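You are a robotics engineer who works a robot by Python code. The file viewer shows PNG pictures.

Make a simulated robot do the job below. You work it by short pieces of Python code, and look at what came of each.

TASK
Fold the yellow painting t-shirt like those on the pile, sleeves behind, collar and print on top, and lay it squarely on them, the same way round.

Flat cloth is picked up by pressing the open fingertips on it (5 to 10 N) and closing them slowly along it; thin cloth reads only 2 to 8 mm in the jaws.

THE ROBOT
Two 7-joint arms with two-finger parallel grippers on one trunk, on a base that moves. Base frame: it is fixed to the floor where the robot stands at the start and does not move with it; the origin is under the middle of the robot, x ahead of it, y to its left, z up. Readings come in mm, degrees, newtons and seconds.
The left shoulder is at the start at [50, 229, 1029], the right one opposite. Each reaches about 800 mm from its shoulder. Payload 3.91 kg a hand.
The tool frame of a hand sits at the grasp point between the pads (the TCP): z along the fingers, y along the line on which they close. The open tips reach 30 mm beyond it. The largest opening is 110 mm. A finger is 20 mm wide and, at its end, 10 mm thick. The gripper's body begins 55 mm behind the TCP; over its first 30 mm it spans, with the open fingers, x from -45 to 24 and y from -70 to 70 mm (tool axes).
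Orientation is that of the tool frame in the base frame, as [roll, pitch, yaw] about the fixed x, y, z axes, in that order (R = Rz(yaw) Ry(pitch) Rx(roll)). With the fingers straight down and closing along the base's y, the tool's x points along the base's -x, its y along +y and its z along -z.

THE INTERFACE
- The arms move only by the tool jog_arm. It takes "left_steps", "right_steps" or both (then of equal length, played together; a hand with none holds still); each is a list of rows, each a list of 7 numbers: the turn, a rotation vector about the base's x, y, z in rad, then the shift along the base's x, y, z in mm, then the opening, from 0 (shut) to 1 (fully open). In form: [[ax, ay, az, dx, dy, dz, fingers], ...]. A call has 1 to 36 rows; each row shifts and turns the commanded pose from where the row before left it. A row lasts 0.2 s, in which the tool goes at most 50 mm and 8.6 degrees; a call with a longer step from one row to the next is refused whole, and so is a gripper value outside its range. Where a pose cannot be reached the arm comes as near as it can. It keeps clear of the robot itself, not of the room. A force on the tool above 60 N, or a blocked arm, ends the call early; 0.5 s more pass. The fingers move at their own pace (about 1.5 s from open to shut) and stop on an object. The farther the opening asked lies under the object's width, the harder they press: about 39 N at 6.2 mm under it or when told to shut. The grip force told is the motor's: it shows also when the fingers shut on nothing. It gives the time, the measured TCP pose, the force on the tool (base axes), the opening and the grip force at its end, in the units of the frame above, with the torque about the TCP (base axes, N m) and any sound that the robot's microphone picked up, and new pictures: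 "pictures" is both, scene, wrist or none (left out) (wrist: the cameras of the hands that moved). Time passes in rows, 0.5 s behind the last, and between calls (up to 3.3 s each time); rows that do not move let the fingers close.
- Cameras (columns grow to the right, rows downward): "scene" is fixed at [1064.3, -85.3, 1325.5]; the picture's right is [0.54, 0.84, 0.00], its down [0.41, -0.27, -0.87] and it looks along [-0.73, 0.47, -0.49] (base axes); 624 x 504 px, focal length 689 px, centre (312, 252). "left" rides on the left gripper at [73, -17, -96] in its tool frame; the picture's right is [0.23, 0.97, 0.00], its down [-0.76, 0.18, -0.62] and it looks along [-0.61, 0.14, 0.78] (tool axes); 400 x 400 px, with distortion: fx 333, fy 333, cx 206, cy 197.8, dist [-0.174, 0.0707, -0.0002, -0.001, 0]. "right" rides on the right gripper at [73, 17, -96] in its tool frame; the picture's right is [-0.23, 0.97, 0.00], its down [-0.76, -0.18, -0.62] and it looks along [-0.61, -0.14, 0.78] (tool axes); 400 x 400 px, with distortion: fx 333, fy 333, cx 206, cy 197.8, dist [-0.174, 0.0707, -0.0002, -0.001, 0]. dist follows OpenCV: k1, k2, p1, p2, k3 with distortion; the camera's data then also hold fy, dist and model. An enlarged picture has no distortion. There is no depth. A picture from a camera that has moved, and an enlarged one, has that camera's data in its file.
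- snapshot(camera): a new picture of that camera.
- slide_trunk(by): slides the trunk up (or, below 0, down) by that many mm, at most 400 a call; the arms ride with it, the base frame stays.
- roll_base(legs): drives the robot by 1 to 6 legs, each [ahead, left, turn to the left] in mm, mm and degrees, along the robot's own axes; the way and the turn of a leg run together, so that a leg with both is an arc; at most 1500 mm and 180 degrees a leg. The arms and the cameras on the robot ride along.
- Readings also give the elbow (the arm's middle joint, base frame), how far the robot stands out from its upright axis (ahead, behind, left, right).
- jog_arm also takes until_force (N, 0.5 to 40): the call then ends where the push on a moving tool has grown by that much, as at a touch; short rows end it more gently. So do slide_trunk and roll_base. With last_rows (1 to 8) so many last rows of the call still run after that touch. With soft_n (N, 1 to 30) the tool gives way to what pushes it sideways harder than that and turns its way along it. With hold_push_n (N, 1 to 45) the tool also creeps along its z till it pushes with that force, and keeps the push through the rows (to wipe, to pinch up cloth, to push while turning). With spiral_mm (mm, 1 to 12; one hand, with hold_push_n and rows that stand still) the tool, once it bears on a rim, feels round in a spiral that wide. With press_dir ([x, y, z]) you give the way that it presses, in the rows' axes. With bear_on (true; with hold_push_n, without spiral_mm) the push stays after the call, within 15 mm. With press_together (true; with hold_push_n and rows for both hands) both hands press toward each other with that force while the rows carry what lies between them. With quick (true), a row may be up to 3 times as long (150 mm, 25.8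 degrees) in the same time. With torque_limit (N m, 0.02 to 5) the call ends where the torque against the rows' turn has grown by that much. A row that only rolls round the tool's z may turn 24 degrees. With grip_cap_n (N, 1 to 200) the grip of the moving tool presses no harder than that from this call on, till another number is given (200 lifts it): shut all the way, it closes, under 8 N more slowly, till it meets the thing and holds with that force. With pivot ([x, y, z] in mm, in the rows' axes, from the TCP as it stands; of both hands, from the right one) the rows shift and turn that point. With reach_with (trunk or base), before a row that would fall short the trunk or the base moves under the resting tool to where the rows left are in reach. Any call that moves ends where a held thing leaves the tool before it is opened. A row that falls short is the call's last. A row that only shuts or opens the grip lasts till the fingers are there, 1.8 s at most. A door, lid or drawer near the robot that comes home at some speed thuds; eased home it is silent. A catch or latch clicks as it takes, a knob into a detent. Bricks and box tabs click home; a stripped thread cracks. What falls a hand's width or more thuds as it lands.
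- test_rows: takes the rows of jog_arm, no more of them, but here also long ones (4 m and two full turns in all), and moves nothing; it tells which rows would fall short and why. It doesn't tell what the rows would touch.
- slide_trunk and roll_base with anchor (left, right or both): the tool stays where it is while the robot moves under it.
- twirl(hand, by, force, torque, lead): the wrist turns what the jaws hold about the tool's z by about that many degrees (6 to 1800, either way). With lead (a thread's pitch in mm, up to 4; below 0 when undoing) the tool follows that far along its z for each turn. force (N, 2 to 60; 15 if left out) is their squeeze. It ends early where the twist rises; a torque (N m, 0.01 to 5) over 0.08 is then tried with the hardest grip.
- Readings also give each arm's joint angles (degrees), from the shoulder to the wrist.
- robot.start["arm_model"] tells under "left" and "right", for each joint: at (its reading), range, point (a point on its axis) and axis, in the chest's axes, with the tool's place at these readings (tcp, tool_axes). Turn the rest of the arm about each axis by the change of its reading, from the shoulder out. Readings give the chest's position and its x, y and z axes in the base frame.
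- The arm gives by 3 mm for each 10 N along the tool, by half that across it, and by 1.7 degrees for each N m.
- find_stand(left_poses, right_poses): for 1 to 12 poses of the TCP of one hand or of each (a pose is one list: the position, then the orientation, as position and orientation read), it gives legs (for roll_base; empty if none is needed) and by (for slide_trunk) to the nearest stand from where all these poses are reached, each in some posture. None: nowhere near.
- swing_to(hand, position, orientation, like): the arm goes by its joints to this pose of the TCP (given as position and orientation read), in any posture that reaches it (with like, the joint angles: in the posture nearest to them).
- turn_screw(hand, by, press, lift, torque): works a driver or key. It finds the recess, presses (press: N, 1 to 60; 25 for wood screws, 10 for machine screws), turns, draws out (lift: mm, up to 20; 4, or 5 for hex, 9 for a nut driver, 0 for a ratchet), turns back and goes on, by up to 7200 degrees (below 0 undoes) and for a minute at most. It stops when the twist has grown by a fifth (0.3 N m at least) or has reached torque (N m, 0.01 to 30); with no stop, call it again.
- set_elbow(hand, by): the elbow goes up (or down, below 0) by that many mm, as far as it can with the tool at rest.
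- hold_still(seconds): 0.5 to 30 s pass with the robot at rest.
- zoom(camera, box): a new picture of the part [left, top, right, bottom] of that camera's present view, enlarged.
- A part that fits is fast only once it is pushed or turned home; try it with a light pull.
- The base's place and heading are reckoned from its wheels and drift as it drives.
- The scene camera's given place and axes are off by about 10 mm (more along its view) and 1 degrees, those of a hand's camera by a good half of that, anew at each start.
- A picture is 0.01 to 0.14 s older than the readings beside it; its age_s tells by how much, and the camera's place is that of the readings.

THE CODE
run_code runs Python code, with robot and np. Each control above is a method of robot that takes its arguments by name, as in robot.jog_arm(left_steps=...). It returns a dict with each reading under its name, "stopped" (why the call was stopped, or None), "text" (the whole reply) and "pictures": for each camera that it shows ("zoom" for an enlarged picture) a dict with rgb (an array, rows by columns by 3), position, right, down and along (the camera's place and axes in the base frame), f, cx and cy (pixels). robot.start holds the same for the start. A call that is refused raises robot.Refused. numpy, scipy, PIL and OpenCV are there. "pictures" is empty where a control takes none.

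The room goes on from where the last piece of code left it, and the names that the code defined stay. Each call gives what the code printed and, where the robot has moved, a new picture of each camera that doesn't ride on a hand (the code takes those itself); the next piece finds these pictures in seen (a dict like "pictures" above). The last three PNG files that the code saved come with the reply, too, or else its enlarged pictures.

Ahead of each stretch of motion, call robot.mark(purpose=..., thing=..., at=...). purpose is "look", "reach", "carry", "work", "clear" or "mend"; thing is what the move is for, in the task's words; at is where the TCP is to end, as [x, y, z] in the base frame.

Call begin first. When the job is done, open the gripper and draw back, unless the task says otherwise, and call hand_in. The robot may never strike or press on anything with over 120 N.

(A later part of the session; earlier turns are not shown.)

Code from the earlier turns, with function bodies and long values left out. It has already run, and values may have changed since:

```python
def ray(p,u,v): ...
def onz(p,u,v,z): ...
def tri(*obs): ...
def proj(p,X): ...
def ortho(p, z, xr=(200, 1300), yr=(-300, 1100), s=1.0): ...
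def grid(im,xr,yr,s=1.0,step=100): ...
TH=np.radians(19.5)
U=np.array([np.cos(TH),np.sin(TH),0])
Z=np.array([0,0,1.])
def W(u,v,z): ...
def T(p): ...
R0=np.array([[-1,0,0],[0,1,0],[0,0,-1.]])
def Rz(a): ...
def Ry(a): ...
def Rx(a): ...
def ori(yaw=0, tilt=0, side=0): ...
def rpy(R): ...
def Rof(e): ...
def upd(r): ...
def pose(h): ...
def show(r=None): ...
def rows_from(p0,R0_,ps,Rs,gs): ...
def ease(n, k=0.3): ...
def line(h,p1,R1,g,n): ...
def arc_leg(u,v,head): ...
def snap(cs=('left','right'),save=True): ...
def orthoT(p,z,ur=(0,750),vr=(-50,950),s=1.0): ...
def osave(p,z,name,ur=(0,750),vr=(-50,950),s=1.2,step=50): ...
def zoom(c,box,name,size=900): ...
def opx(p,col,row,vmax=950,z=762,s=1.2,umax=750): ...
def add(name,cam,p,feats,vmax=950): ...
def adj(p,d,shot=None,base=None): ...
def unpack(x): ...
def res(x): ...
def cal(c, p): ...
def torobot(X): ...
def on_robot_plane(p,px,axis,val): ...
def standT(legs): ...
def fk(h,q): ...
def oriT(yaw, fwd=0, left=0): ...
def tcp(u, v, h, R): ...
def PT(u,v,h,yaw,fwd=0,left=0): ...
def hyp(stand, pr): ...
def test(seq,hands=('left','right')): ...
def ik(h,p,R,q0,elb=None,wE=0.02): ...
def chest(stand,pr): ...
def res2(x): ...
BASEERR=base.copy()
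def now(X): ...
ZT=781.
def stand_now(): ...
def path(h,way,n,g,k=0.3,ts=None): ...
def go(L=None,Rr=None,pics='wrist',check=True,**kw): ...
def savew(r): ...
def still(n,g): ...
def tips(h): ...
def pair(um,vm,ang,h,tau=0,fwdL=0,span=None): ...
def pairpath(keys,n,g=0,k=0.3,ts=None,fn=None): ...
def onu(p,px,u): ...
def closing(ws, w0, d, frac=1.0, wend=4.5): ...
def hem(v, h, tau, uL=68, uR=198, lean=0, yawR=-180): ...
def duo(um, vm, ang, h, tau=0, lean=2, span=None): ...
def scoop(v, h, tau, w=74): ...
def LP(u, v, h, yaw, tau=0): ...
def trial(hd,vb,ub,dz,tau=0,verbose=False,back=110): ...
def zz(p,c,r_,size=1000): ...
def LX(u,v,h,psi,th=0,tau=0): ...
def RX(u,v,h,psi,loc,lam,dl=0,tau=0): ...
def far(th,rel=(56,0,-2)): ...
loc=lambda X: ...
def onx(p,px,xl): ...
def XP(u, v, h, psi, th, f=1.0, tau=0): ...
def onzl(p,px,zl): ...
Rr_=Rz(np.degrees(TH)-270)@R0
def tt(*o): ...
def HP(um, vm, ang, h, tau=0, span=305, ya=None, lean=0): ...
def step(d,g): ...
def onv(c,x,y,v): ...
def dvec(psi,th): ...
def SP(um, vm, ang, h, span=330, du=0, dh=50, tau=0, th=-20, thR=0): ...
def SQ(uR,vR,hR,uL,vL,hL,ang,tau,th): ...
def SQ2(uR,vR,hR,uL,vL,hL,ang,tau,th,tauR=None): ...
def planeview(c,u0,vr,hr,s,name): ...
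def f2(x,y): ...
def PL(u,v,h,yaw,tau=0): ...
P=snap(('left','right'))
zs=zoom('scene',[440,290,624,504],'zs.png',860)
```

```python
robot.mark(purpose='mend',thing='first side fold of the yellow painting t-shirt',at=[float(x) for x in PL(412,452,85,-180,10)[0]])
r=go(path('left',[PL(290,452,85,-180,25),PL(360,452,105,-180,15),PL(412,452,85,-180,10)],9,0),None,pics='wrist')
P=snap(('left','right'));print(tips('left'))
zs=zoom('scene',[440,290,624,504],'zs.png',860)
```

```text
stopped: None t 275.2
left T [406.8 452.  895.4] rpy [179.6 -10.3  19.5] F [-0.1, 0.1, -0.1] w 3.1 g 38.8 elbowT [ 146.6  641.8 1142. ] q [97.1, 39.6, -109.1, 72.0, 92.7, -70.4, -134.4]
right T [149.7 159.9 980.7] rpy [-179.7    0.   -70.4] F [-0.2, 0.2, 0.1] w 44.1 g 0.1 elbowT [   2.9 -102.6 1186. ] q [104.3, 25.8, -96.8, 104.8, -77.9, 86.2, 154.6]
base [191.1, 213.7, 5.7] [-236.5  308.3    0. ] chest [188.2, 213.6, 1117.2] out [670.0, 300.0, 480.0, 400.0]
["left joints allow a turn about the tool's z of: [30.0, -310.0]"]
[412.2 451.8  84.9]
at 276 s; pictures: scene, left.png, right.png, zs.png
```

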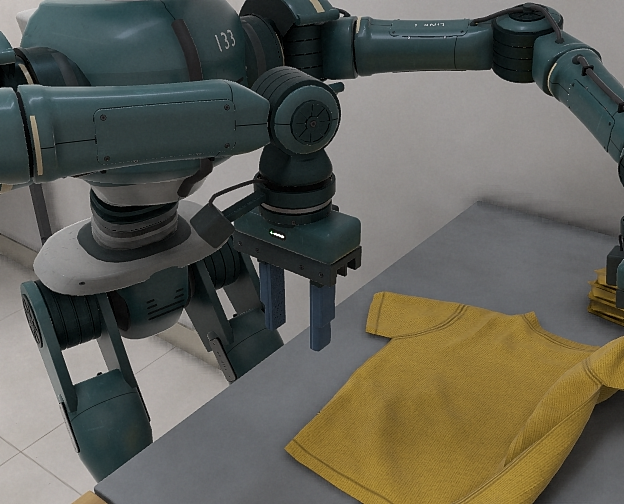

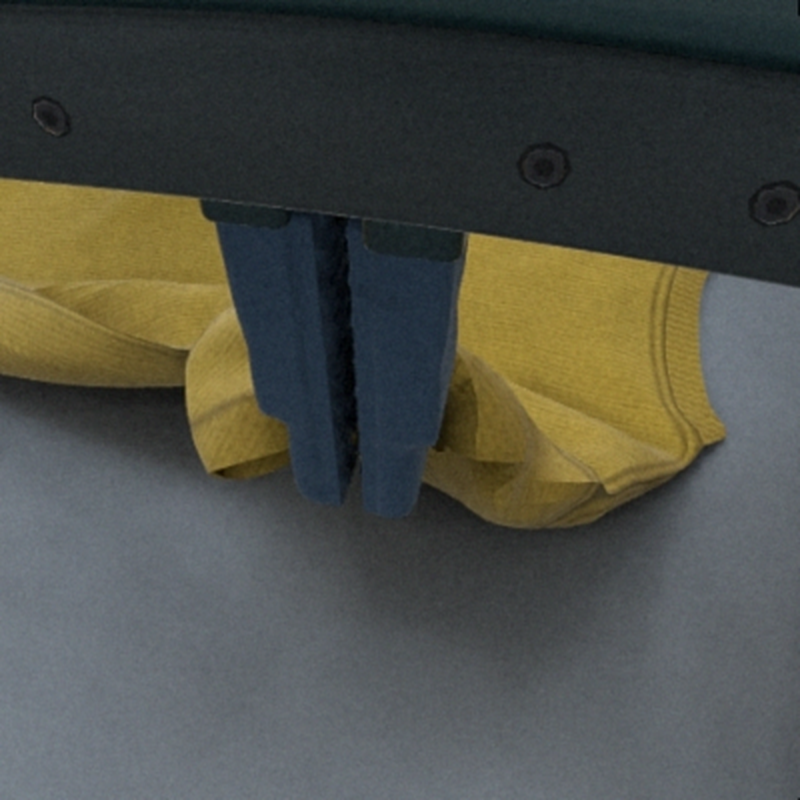

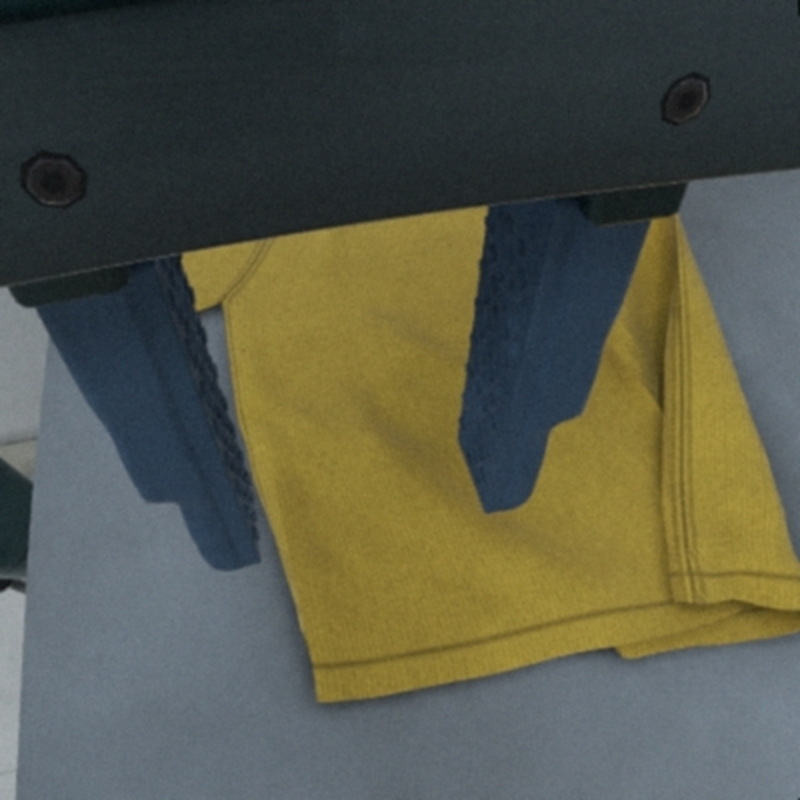

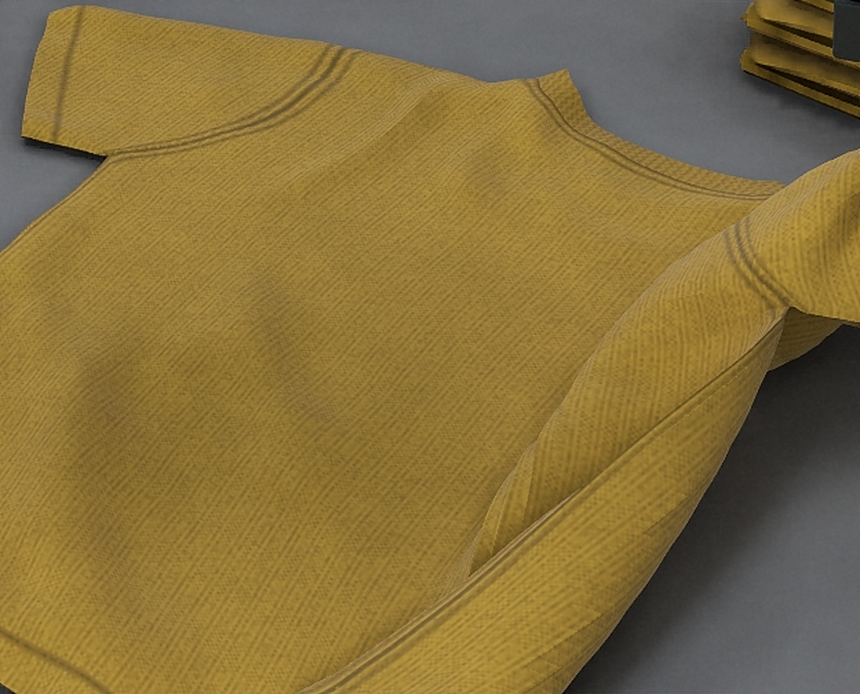

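```python
robot.mark(purpose='work',thing='first side fold of the yellow painting t-shirt',at=[float(x) for x in PL(324,452,30,-180,32)[0]])
r=go(path('left',[PL(385,452,62,-180,16),PL(350,452,42,-180,25),PL(324,452,30,-180,32)],7,0),None,pics='wrist')
P=snap(('left','right'));print(tips('left'))
zs=zoom('scene',[440,290,624,504],'zs.png',860)
osave(cal('scene',zs),ZT+8,'os.png',(100,420),(150,620),2.2,25)
osave(cal('right',P['right']),ZT+8,'or.png',(60,420),(90,450),2.5,25)
```

```text
stopped: None t 277.4
left T [308.7 452.2 836.4] rpy [-179.5  -31.7   19.2] F [0.4, 0.2, -0.2] w 3.1 g 38.6 elbowT [ 110.8  705.4 1123.9] q [94.2, 53.0, -118.7, 112.0, 47.3, -61.0, -90.9]
right T [149.6 159.8 980.6] rpy [-179.7    0.   -70.4] F [-0.2, 0.3, 0.2] w 44.1 g 0.1 elbowT [   2.9 -102.8 1187. ] q [104.1, 25.8, -97.0, 104.8, -78.1, 86.0, 154.6]
base [191.1, 213.7, 5.7] [-236.5  308.3    0. ] chest [188.2, 213.4, 1119.1] out [520.0, 300.0, 540.0, 400.0]
["left joints allow a turn about the tool's z of: [90.0, -350.0]"]
[324.4 452.4  29.9]
at 277 s; pictures: scene, zs.png, os.png, or.png
```

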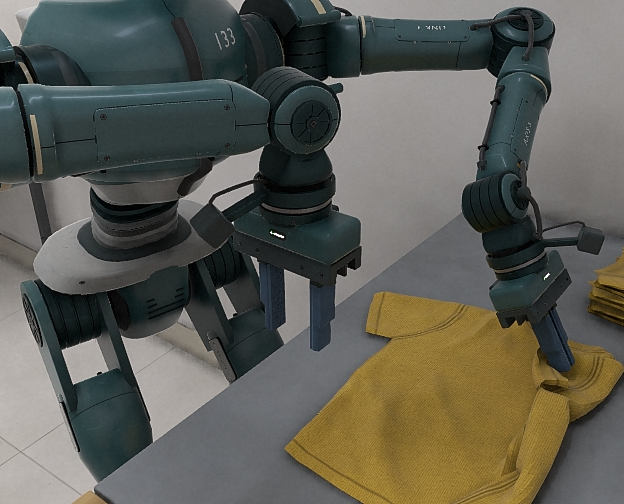

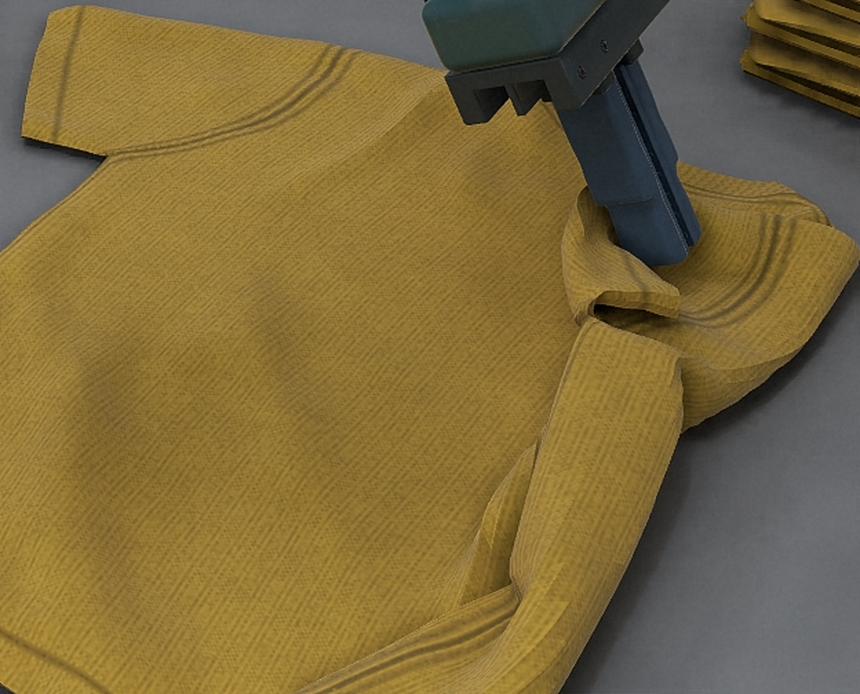

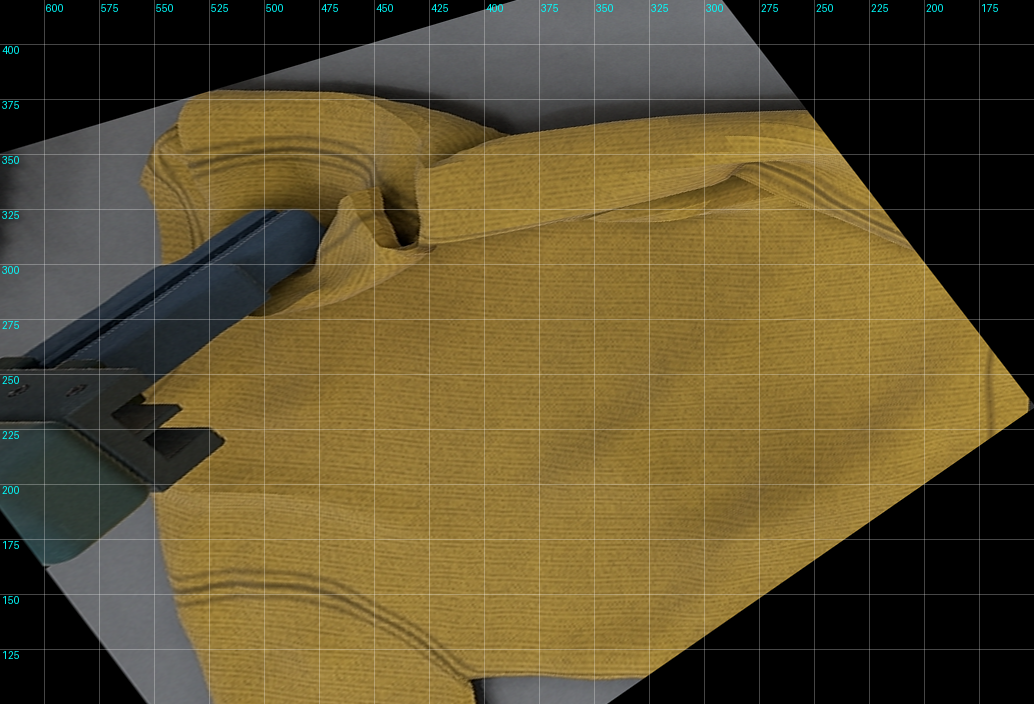

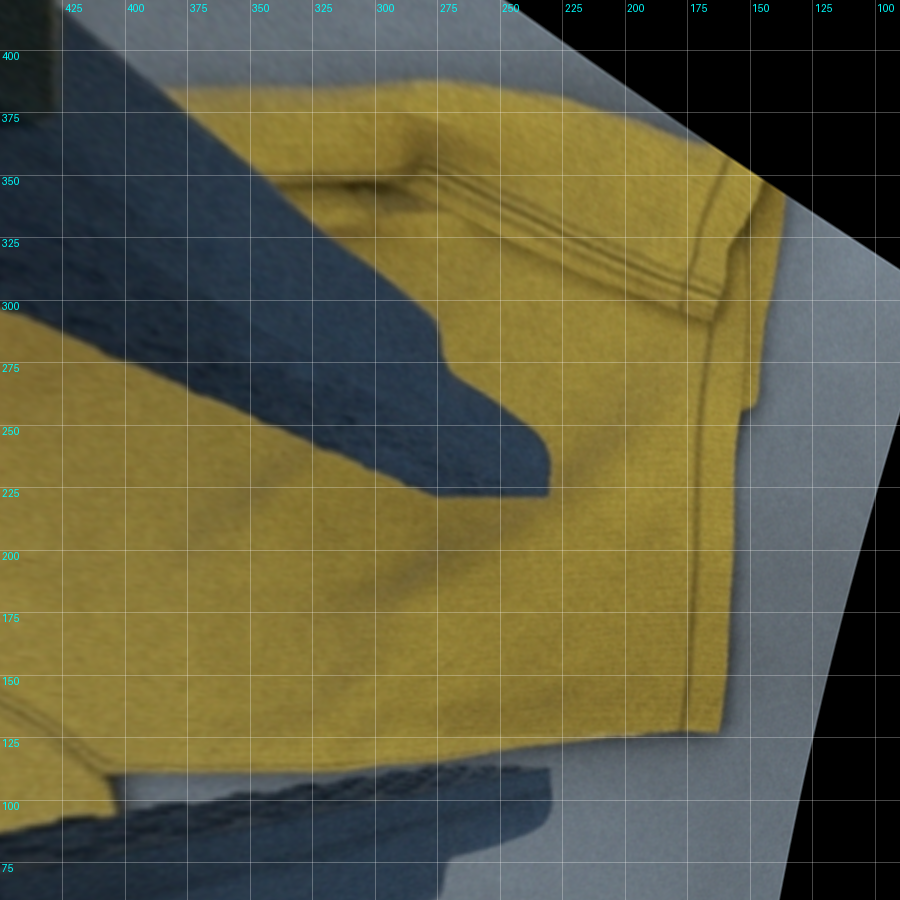

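```python
sB=(-188,295,0,0)
tgtL=PT(374,535,110,-90);tgtR=(tcp(350,150,110,Rr_),Rr_)
pl=hyp(sB,tgtL);pr=hyp(sB,tgtR);print(T(pl[0]),T(pr[0]))
print(test([(sB,tgtL,tgtR),(sB,PT(374,515,0,-90),(tcp(350,165,0,Rr_),Rr_)),(sB,*SQ2(200,165,195,205,535,195,0,0,0,0))]))
p0,Ra=pose('left')
robot.mark(purpose='mend',thing='first side fold of the yellow painting t-shirt',at=[float(x) for x in tgtL[0]])
L=still(2,0.22)+path('left',[(p0-Ra[:,2]*25+[0,0,25],Ra),pl],14,(0.22,0.36),k=0.15,ts=[0,0.18,1])
Rr=still(4,0.4)+path('right',[pr],12,(0.4,0.36))
r=go(L,Rr,pics=None)
if r is not None:
    r=upd(robot.roll_base(legs=[arc_leg(sB[0],sB[1],19.5+sB[2])]));show(r)
    P=snap(('left','right'))
```

```text
[366.5 407.4 921. ] [251.3  39.2 921. ]
every row is in reach
stopped: None t 281.6
left T [366.2 406.6 921.3] rpy [179.9  -0.1  95.6] F [0.1, -0.1, 0.1] w 39.2 g 0.0 elbowT [ 155.6  618.6 1142.1] q [96.3, 35.2, -102.0, 72.1, 97.4, -83.6, -54.8]
right T [250.7  38.6 921.6] rpy [179.8   0.  -84.2] F [0.0, 0.4, 0.6] w 41.3 g 0.1 elbowT [  -1.9 -119.1 1143.9] q [96.4, 29.3, -101.1, 79.2, -82.8, 83.4, 139.5]
base [191.1, 213.7, 5.7] [-236.5  308.3    0. ] chest [188.1, 213.6, 1116.9] out [620.0, 300.0, 460.0, 430.0]
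["left joints allow a turn about the tool's z of: [110.0, -230.0]", "right joints allow a turn about the tool's z of: [30.0, -310.0]"]
stopped: None t 283.1
left T [371.8 540.7 921.2] rpy [179.9  -0.1 109.8] F [0.2, 0.1, -0.2] w 39.2 g 0.0 elbowT [ 114.4  694.6 1142.2] q [96.3, 35.3, -102.0, 72.2, 97.3, -83.6, -54.8]
right T [351.3 155.9 921.6] rpy [179.8  -0.1 -70. ] F [0.2, 0.2, 0.2] w 41.3 g 0.0 elbowT [ 144.4  -59.5 1143.9] q [96.4, 29.2, -101.1, 79.0, -82.8, 83.4, 139.4]
base [239.3, 215.7, 20.5] [-190.4  294.1    0. ] chest [237.9, 218.1, 1117.1] out [620.0, 300.0, 460.0, 430.0]
at 283 s; pictures: scene, left.png, right.png
```

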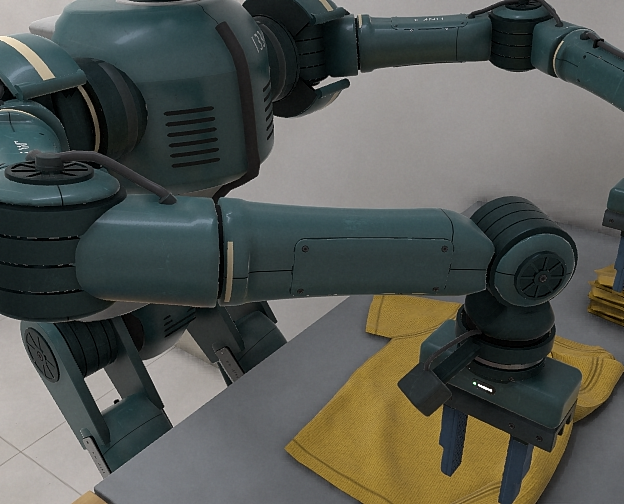

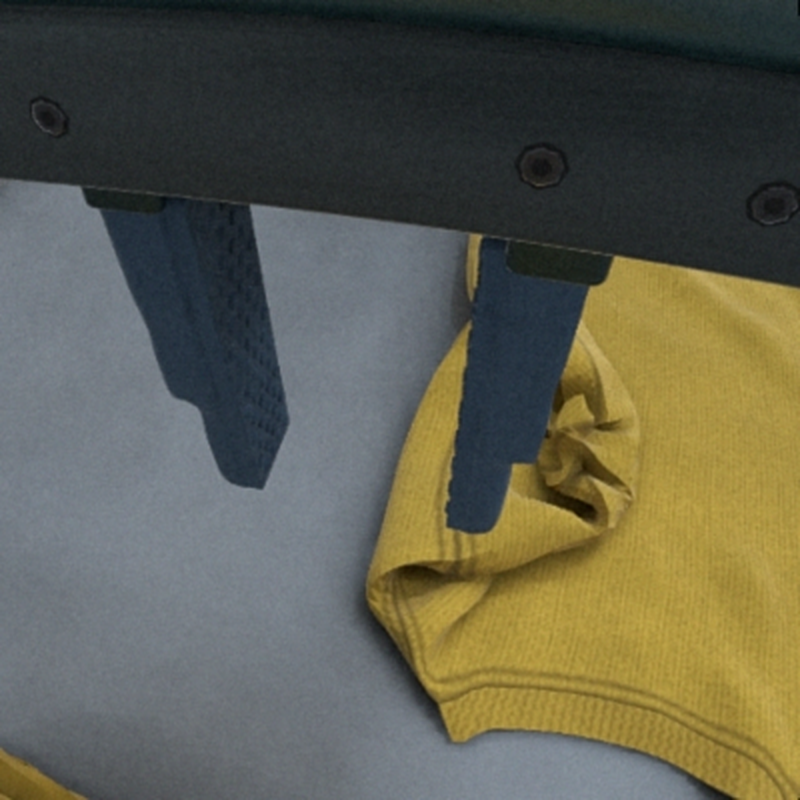

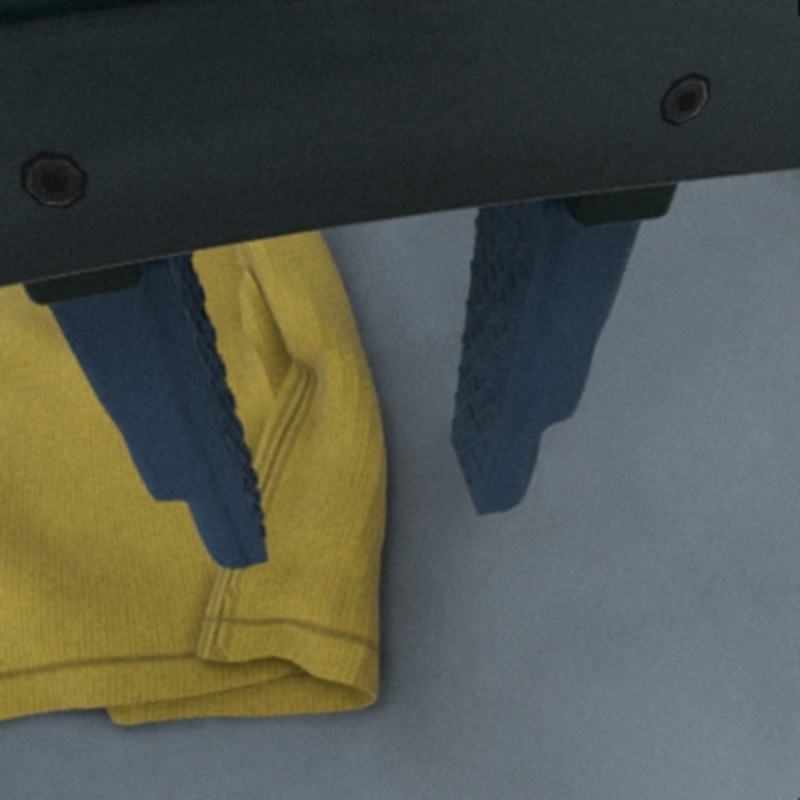

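```python
print(BASEERR)
zl=zoom('left',[40,0,260,260],'zl.png',800)
osave(cal('left',P['left']),ZT+8,'ol.png',(230,430),(380,600),4,25)
osave(cal('right',P['right']),ZT+8,'or.png',(220,420),(100,320),4,25)
```

```text
[-4.3 -2.8 -0.5]
at 283 s; pictures: zl.png, ol.png, or.png
```

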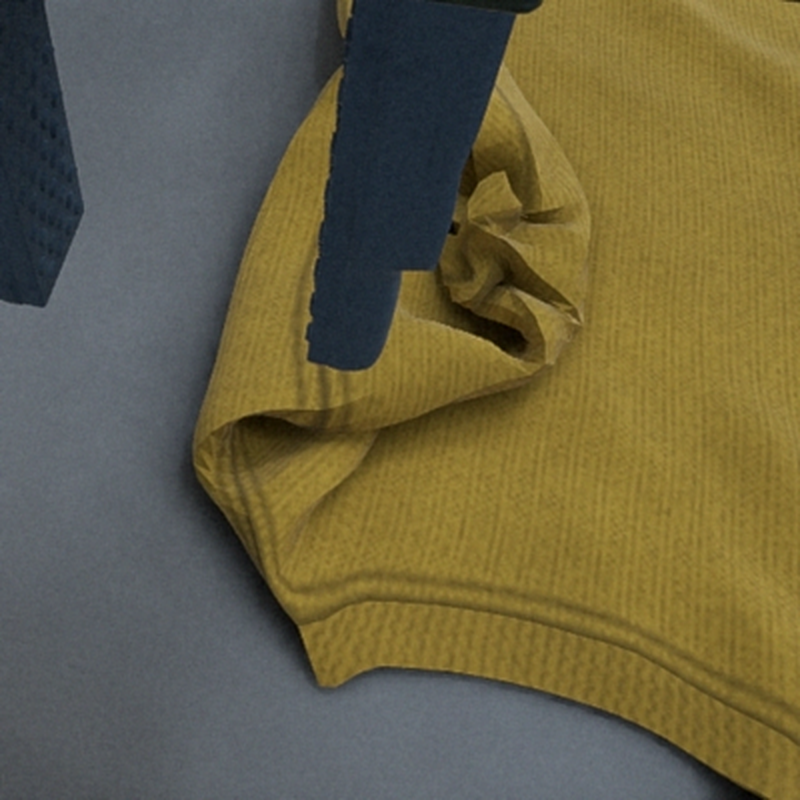

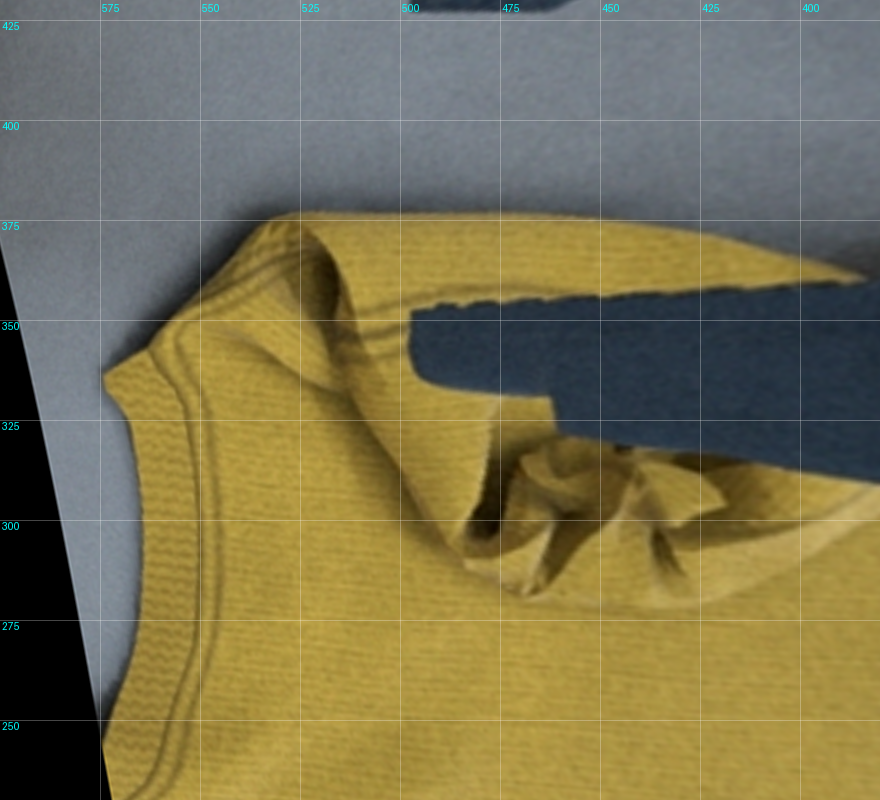

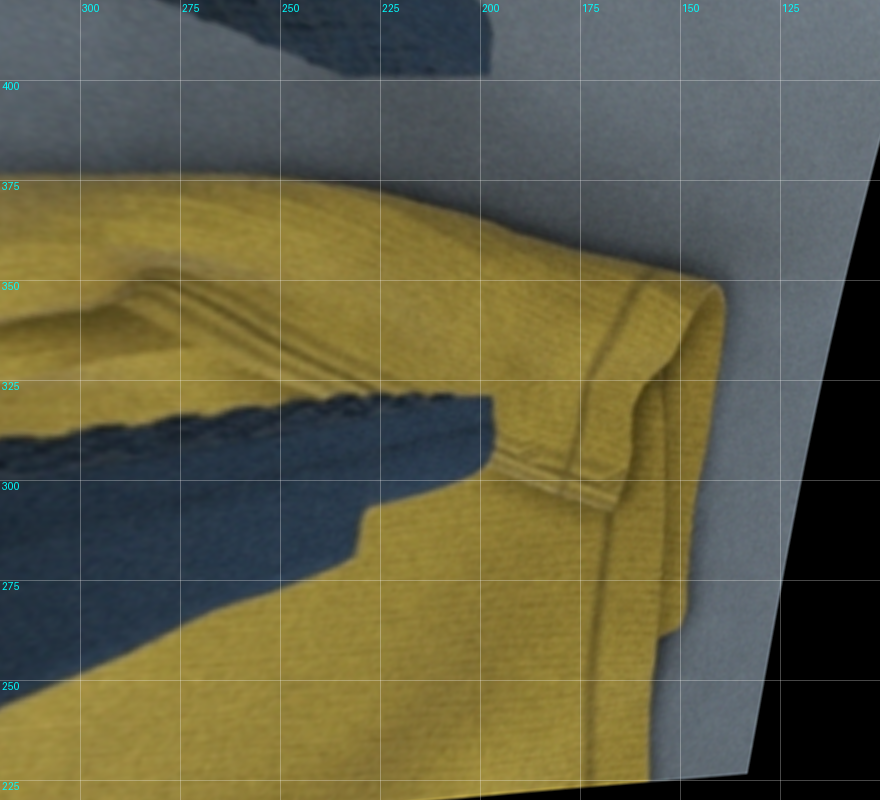

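```python
RrY=Rz(np.degrees(TH)-276)@R0
pl=PT(376,509,26,-90);pr=(tcp(353,170,26,RrY),RrY)
robot.mark(purpose='reach',thing='ends of the first side fold',at=[float(x) for x in PT(376,509,3,-90)[0]])
r=go(path('left',[pl],5,(0.36,33/110)),path('right',[pr],5,(0.36,34/110)),pics='wrist')
P=snap(('left','right'))
```

```text
stopped: None t 284.6
left T [376.  508.8 837.1] rpy [179.9  -0.2 109.7] F [0.1, 0.2, -0.1] w 33.2 g 0.0 elbowT [ 131.3  667.4 1098.1] q [87.1, 29.5, -102.6, 67.7, 92.8, -76.1, -52.7]
right T [352.4 170.  837.3] rpy [179.9   0.2 -76.5] F [-0.2, -0.1, 0.4] w 35.3 g 0.1 elbowT [ 153.6  -42.7 1103.1] q [88.1, 25.6, -103.9, 75.3, -87.7, 75.2, 146.7]
base [239.5, 215.8, 20.5] [-190.2  294.2    0. ] chest [238.0, 217.9, 1117.1] out [630.0, 300.0, 430.0, 420.0]
["left joints allow a turn about the tool's z of: [110.0, -220.0]", "right joints allow a turn about the tool's z of: [20.0, -310.0]"]
at 285 s; pictures: scene, left.png, right.png
```

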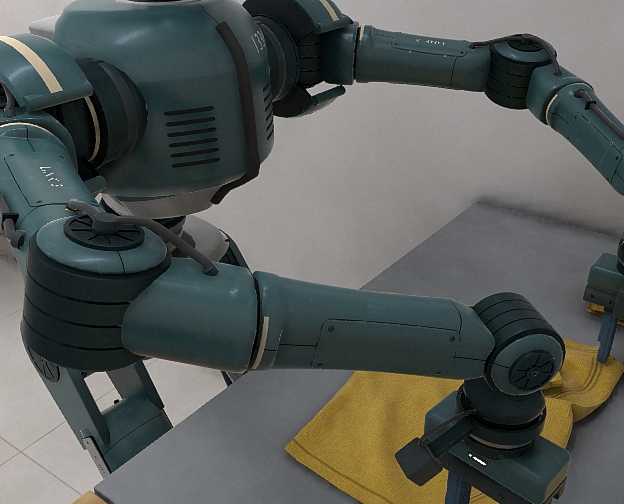

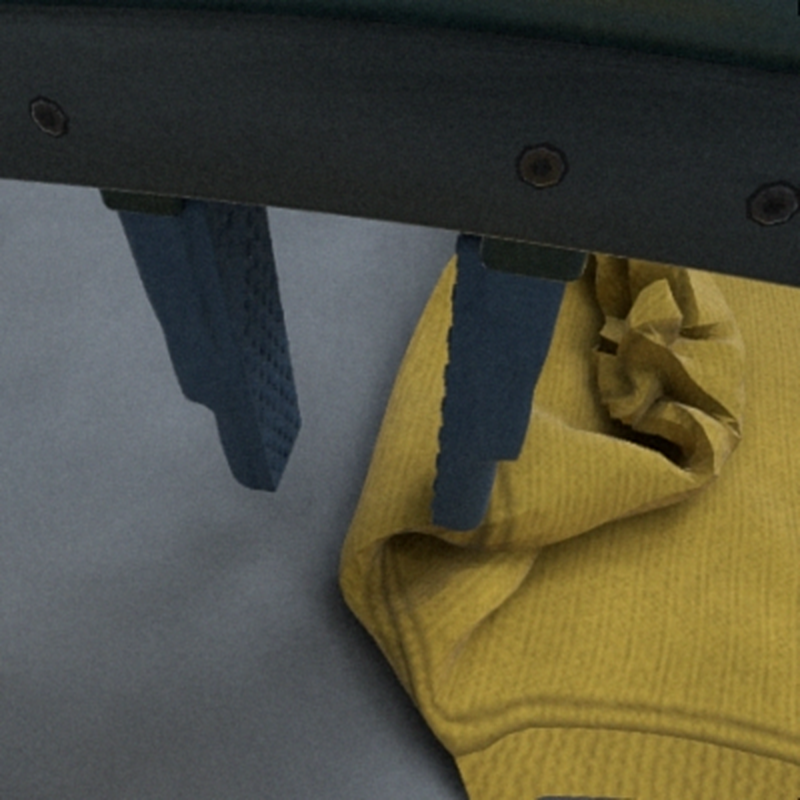

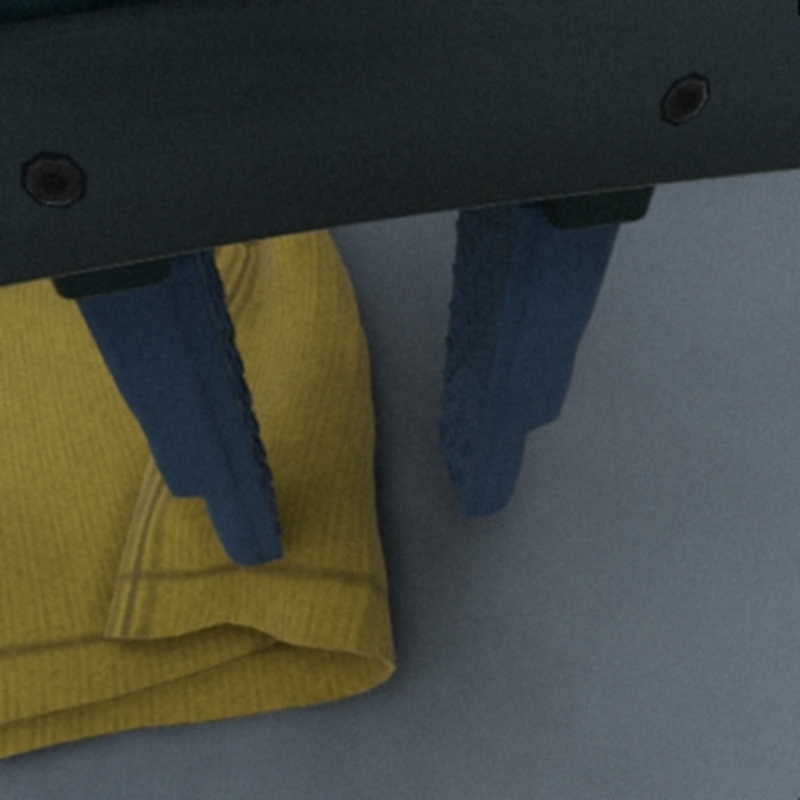

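```python
pl=PL(376,508,9,-90,-5);Rq=Rz(np.degrees(TH))@Ry(5)@Rz(-276)@R0;pr=(tcp(352,166,9,Rq),Rq)
robot.mark(purpose='reach',thing='ends of the first side fold',at=[float(x) for x in PT(361,508,4,-90)[0]])
ws=[28,23,18,14,10,6,2,0,0,0]
L=path('left',[pl],3,33/110)+still(3,33/110)+closing(ws,33,-U,0.8,wend=5)
Rr=path('right',[pr],3,34/110)+still(3,34/110)+closing(ws,34,-U,0.8,wend=5)
r=go(L,Rr,pics='wrist',hold_push_n=6,press_dir=[0,0,-1],grip_cap_n=30)
P=snap(('left','right'));print(tips('left'),tips('right'))
```

```text
stopped: None t 287.9
left T [369.  507.8 814. ] rpy [-175.     0.5  109.4] F [1.9, 0.2, 6.1] w 2.4 g 39.1 elbowT [ 135.6  655.5 1081.9] q [83.7, 27.0, -101.6, 62.0, 95.1, -78.5, -56.7]
right T [344.  167.  814.6] rpy [175.2  -0.4 -76.4] F [0.7, 1.7, 5.8] w 2.4 g 28.2 elbowT [ 155.   -35.6 1088.1] q [85.3, 24.3, -103.9, 71.3, -85.3, 76.7, 143.5]
base [239.5, 215.8, 20.5] [-190.2  294.2    0. ] chest [237.4, 217.7, 1117.1] out [630.0, 300.0, 420.0, 410.0]
["left joints allow a turn about the tool's z of: [110.0, -230.0]", "right joints allow a turn about the tool's z of: [30.0, -310.0]"]
[366.3 507.5   3.1] [341.4 167.    3.7]
at 288 s; pictures: scene, left.png, right.png
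```

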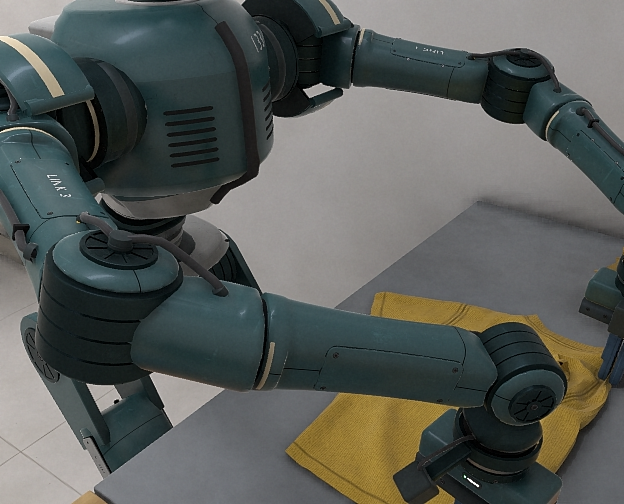

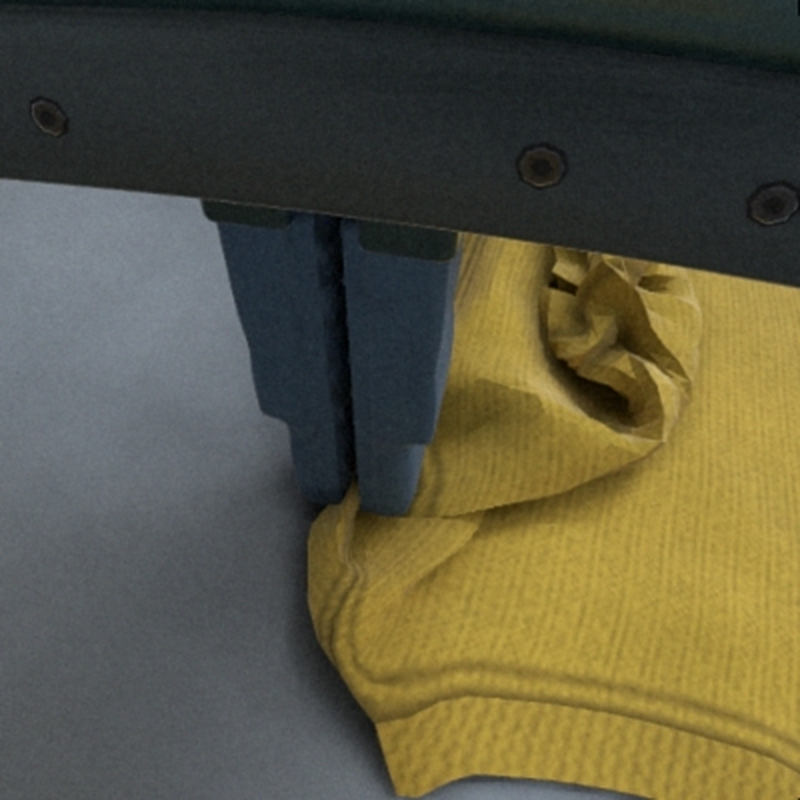

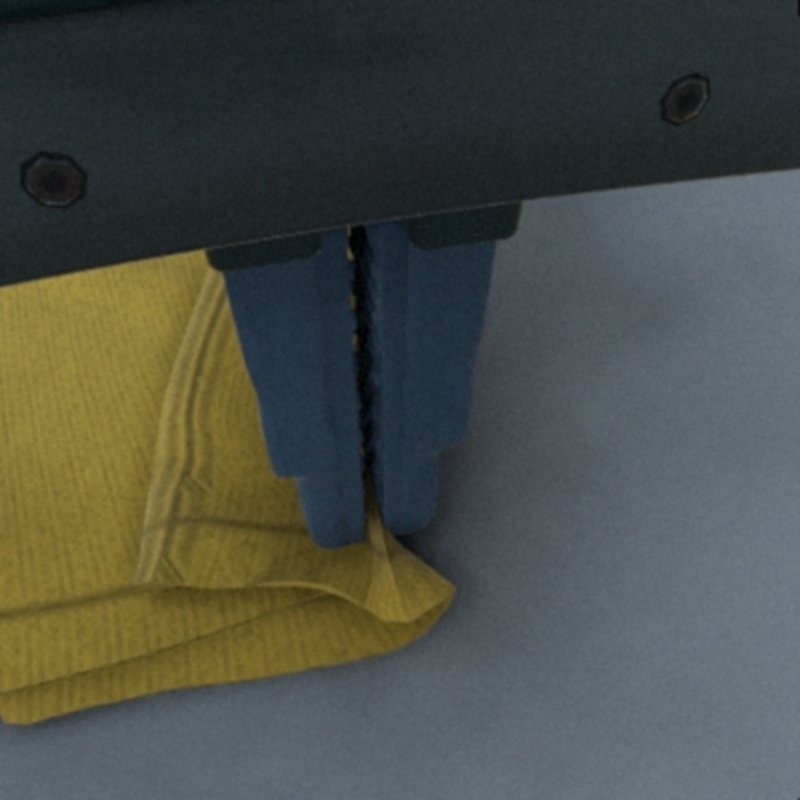

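```python
robot.mark(purpose='mend',thing='hem end of the first side fold',at=[float(x) for x in tcp(326,168,4,Rq)])
pr=(tcp(341,168,8,Rq),Rq)
Rr=[step(6*Z,12/110),step(8*Z,26/110),step(3*Z,42/110),step(0*Z,42/110)]
r=go(None,Rr,pics='wrist')
P=snap(('right',))
osave(cal('right',P['right']),ZT+6,'or.png',(260,400),(110,250),5,10)
```

```text
stopped: None t 289.0
left T [369.1 507.7 814. ] rpy [-175.     0.5  109.4] F [1.8, 0.2, 6.2] w 2.4 g 38.9 elbowT [ 135.6  655.5 1081.9] q [83.7, 27.1, -101.6, 62.0, 95.1, -78.5, -56.7]
right T [343.1 165.6 828.8] rpy [174.9  -0.7 -76.5] F [-0.4, 0.5, 0.4] w 41.6 g 0.0 elbowT [ 153.9  -38.7 1095. ] q [86.6, 24.9, -103.5, 72.4, -84.6, 78.4, 143.9]
base [239.5, 215.8, 20.5] [-190.2  294.2    0. ] chest [237.7, 217.6, 1117.1] out [630.0, 300.0, 420.0, 410.0]
["right joints allow a turn about the tool's z of: [30.0, -310.0]"]
at 289 s; pictures: scene, right.png, or.png
```

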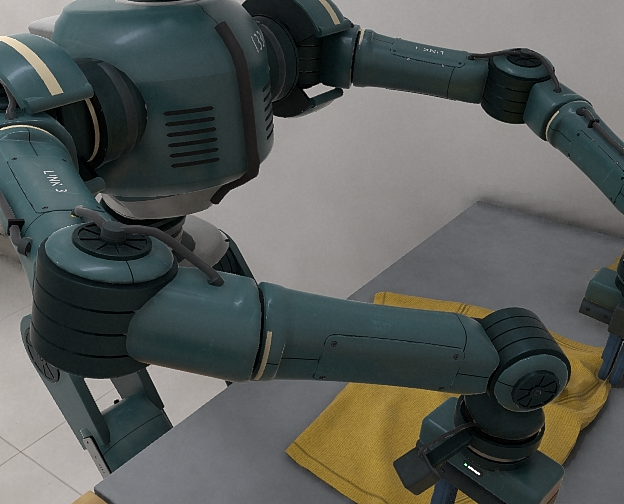

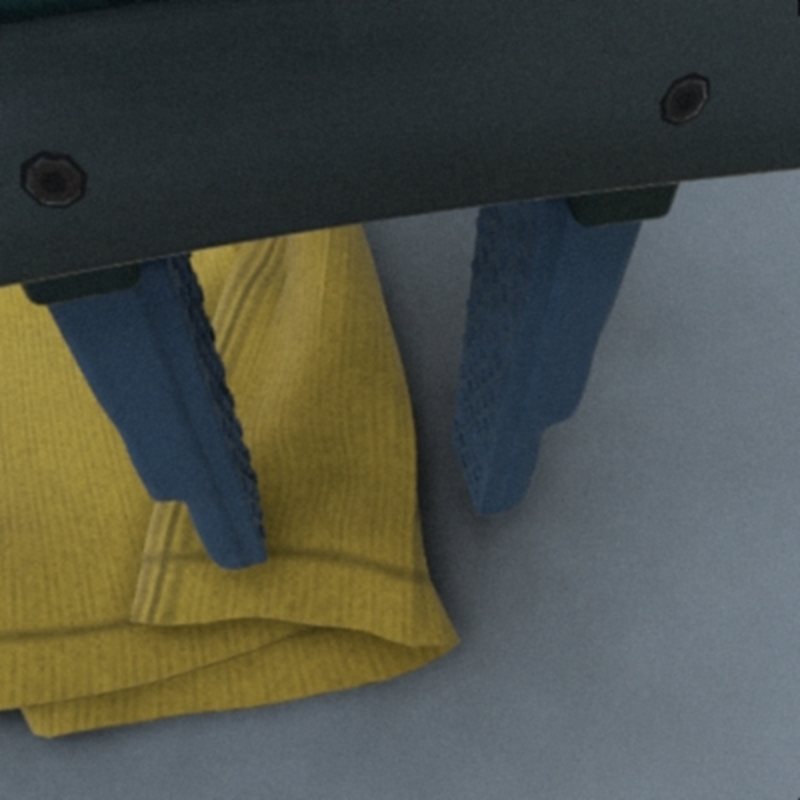

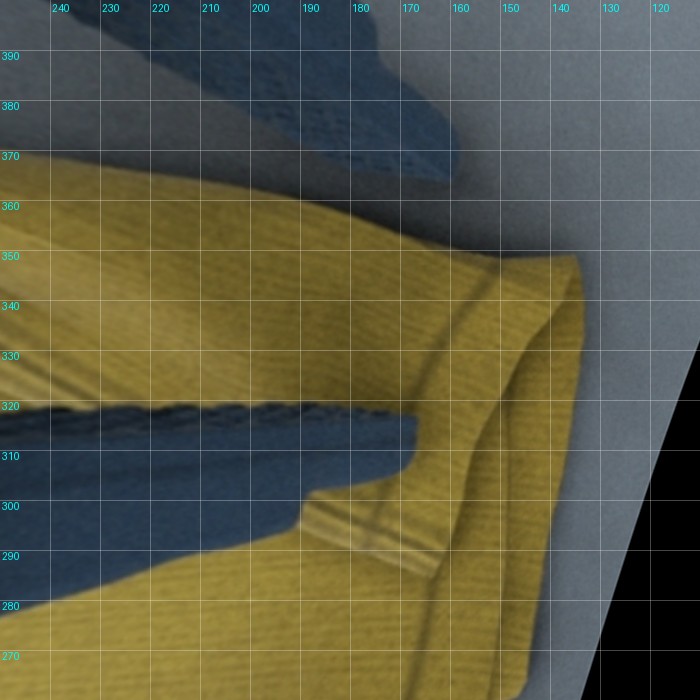

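```python
ws=[37,32,27,22,17,13,9,5,1,0,0,0]
Rr=[step(-6*Z,42/110),step(-4*Z,42/110)]+still(3,42/110)+closing(ws,42,-U,0.7,wend=5)
r=go(None,Rr,pics='wrist',hold_push_n=7,press_dir=[0,0,-1],grip_cap_n=30)
P=snap(('right',));print(tips('left'),tips('right'))
```

```text
stopped: None t 292.9
left T [368.2 507.8 814.1] rpy [-174.9    0.5  109.4] F [1.3, 0.4, 4.7] w 2.4 g 39.1 elbowT [ 134.6  655.6 1082. ] q [83.7, 27.1, -101.6, 62.1, 95.1, -78.6, -56.6]
right T [331.2 166.4 814.1] rpy [175.2  -0.5 -76.5] F [0.5, 0.4, 7.3] w 4.2 g 38.6 elbowT [ 152.   -44.3 1089.1] q [85.4, 26.0, -104.1, 75.4, -86.1, 76.5, 146.1]
base [239.5, 215.8, 20.5] [-190.2  294.2    0. ] chest [237.4, 217.7, 1117.1] out [630.0, 300.0, 420.0, 420.0]
["right joints allow a turn about the tool's z of: [20.0, -310.0]"]
[365.6 507.6   3.2] [328.7 166.4   3.2]
at 293 s; pictures: scene, right.png
```

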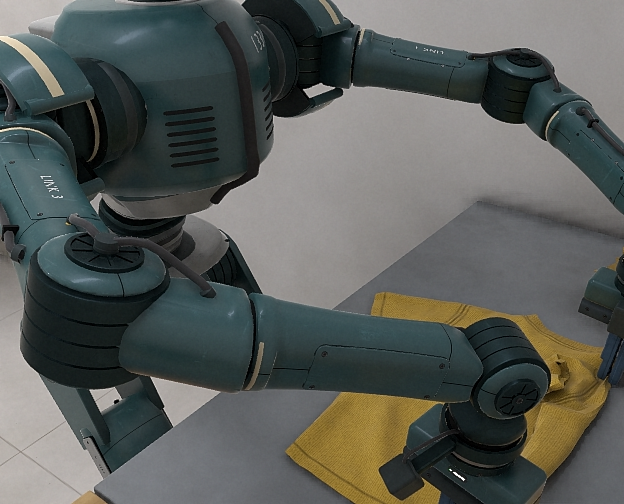

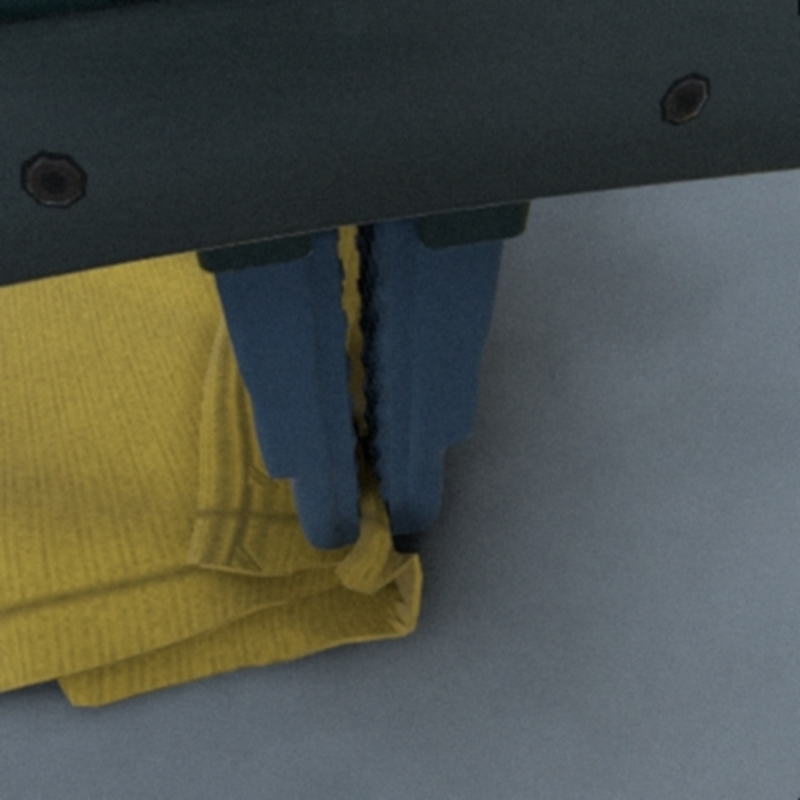

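```python
tl,tr=tips('left'),tips('right')
keys=[(*tr,*tl,0,-5,0,-5),
      (305,167,50,338,517,58,0,-3,0,-3),
      (250,170,125,272,525,142,0,0,0,0),
      (190,173,185,200,530,210,0,0,0,0)]
L,Rr=pairpath(keys,11,0,fn=SQ2)
robot.mark(purpose='mend',thing='first side fold of the yellow painting t-shirt',at=[float(x) for x in SQ2(*keys[-1])[0][0]])
r=go(L,Rr,pics='wrist')
```

```text
left max step [31.5  1.2] start off [-0.   0.3 -0. ]
right max step [27.4  1.8] start off [-0.1 -0.   0. ]
stopped: None t 295.7
left T [ 198.5  529.8 1017.7] rpy [-180.    -0.1  109.4] F [0.5, -0.4, -0.4] w 2.4 g 39.1 elbowT [  30.8  776.3 1171. ] q [106.9, 56.3, -92.6, 116.5, 103.5, -96.2, -30.5]
right T [189.1 172.2 992.4] rpy [179.6   0.  -70.6] F [-0.4, 0.8, 0.0] w 4.2 g 37.9 elbowT [ 104.  -116.5 1183. ] q [105.9, 41.2, -95.4, 117.9, -76.7, 89.1, 167.2]
base [239.5, 215.8, 20.5] [-190.2  294.2    0. ] chest [238.1, 218.0, 1117.4] out [450.0, 300.0, 540.0, 480.0]
["left joints allow a turn about the tool's z of: [140.0, -200.0]", "right joints allow a turn about the tool's z of: [0.0, -340.0]"]
at 296 s; pictures: scene
```

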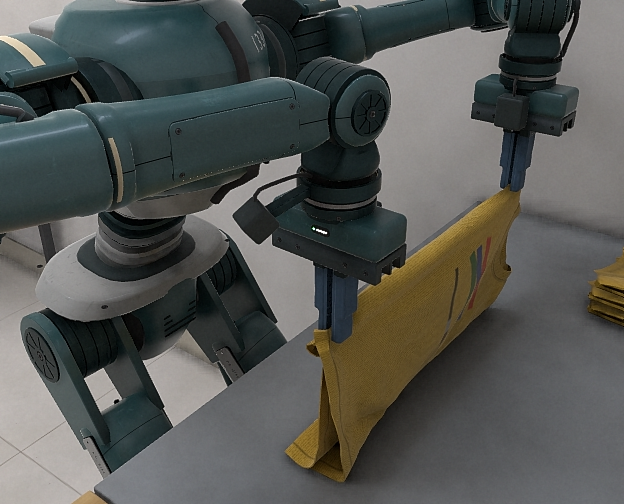

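```python
P=snap(('left','right','scene'))
```

```text
at 296 s; pictures: left.png, right.png, scene.png
```

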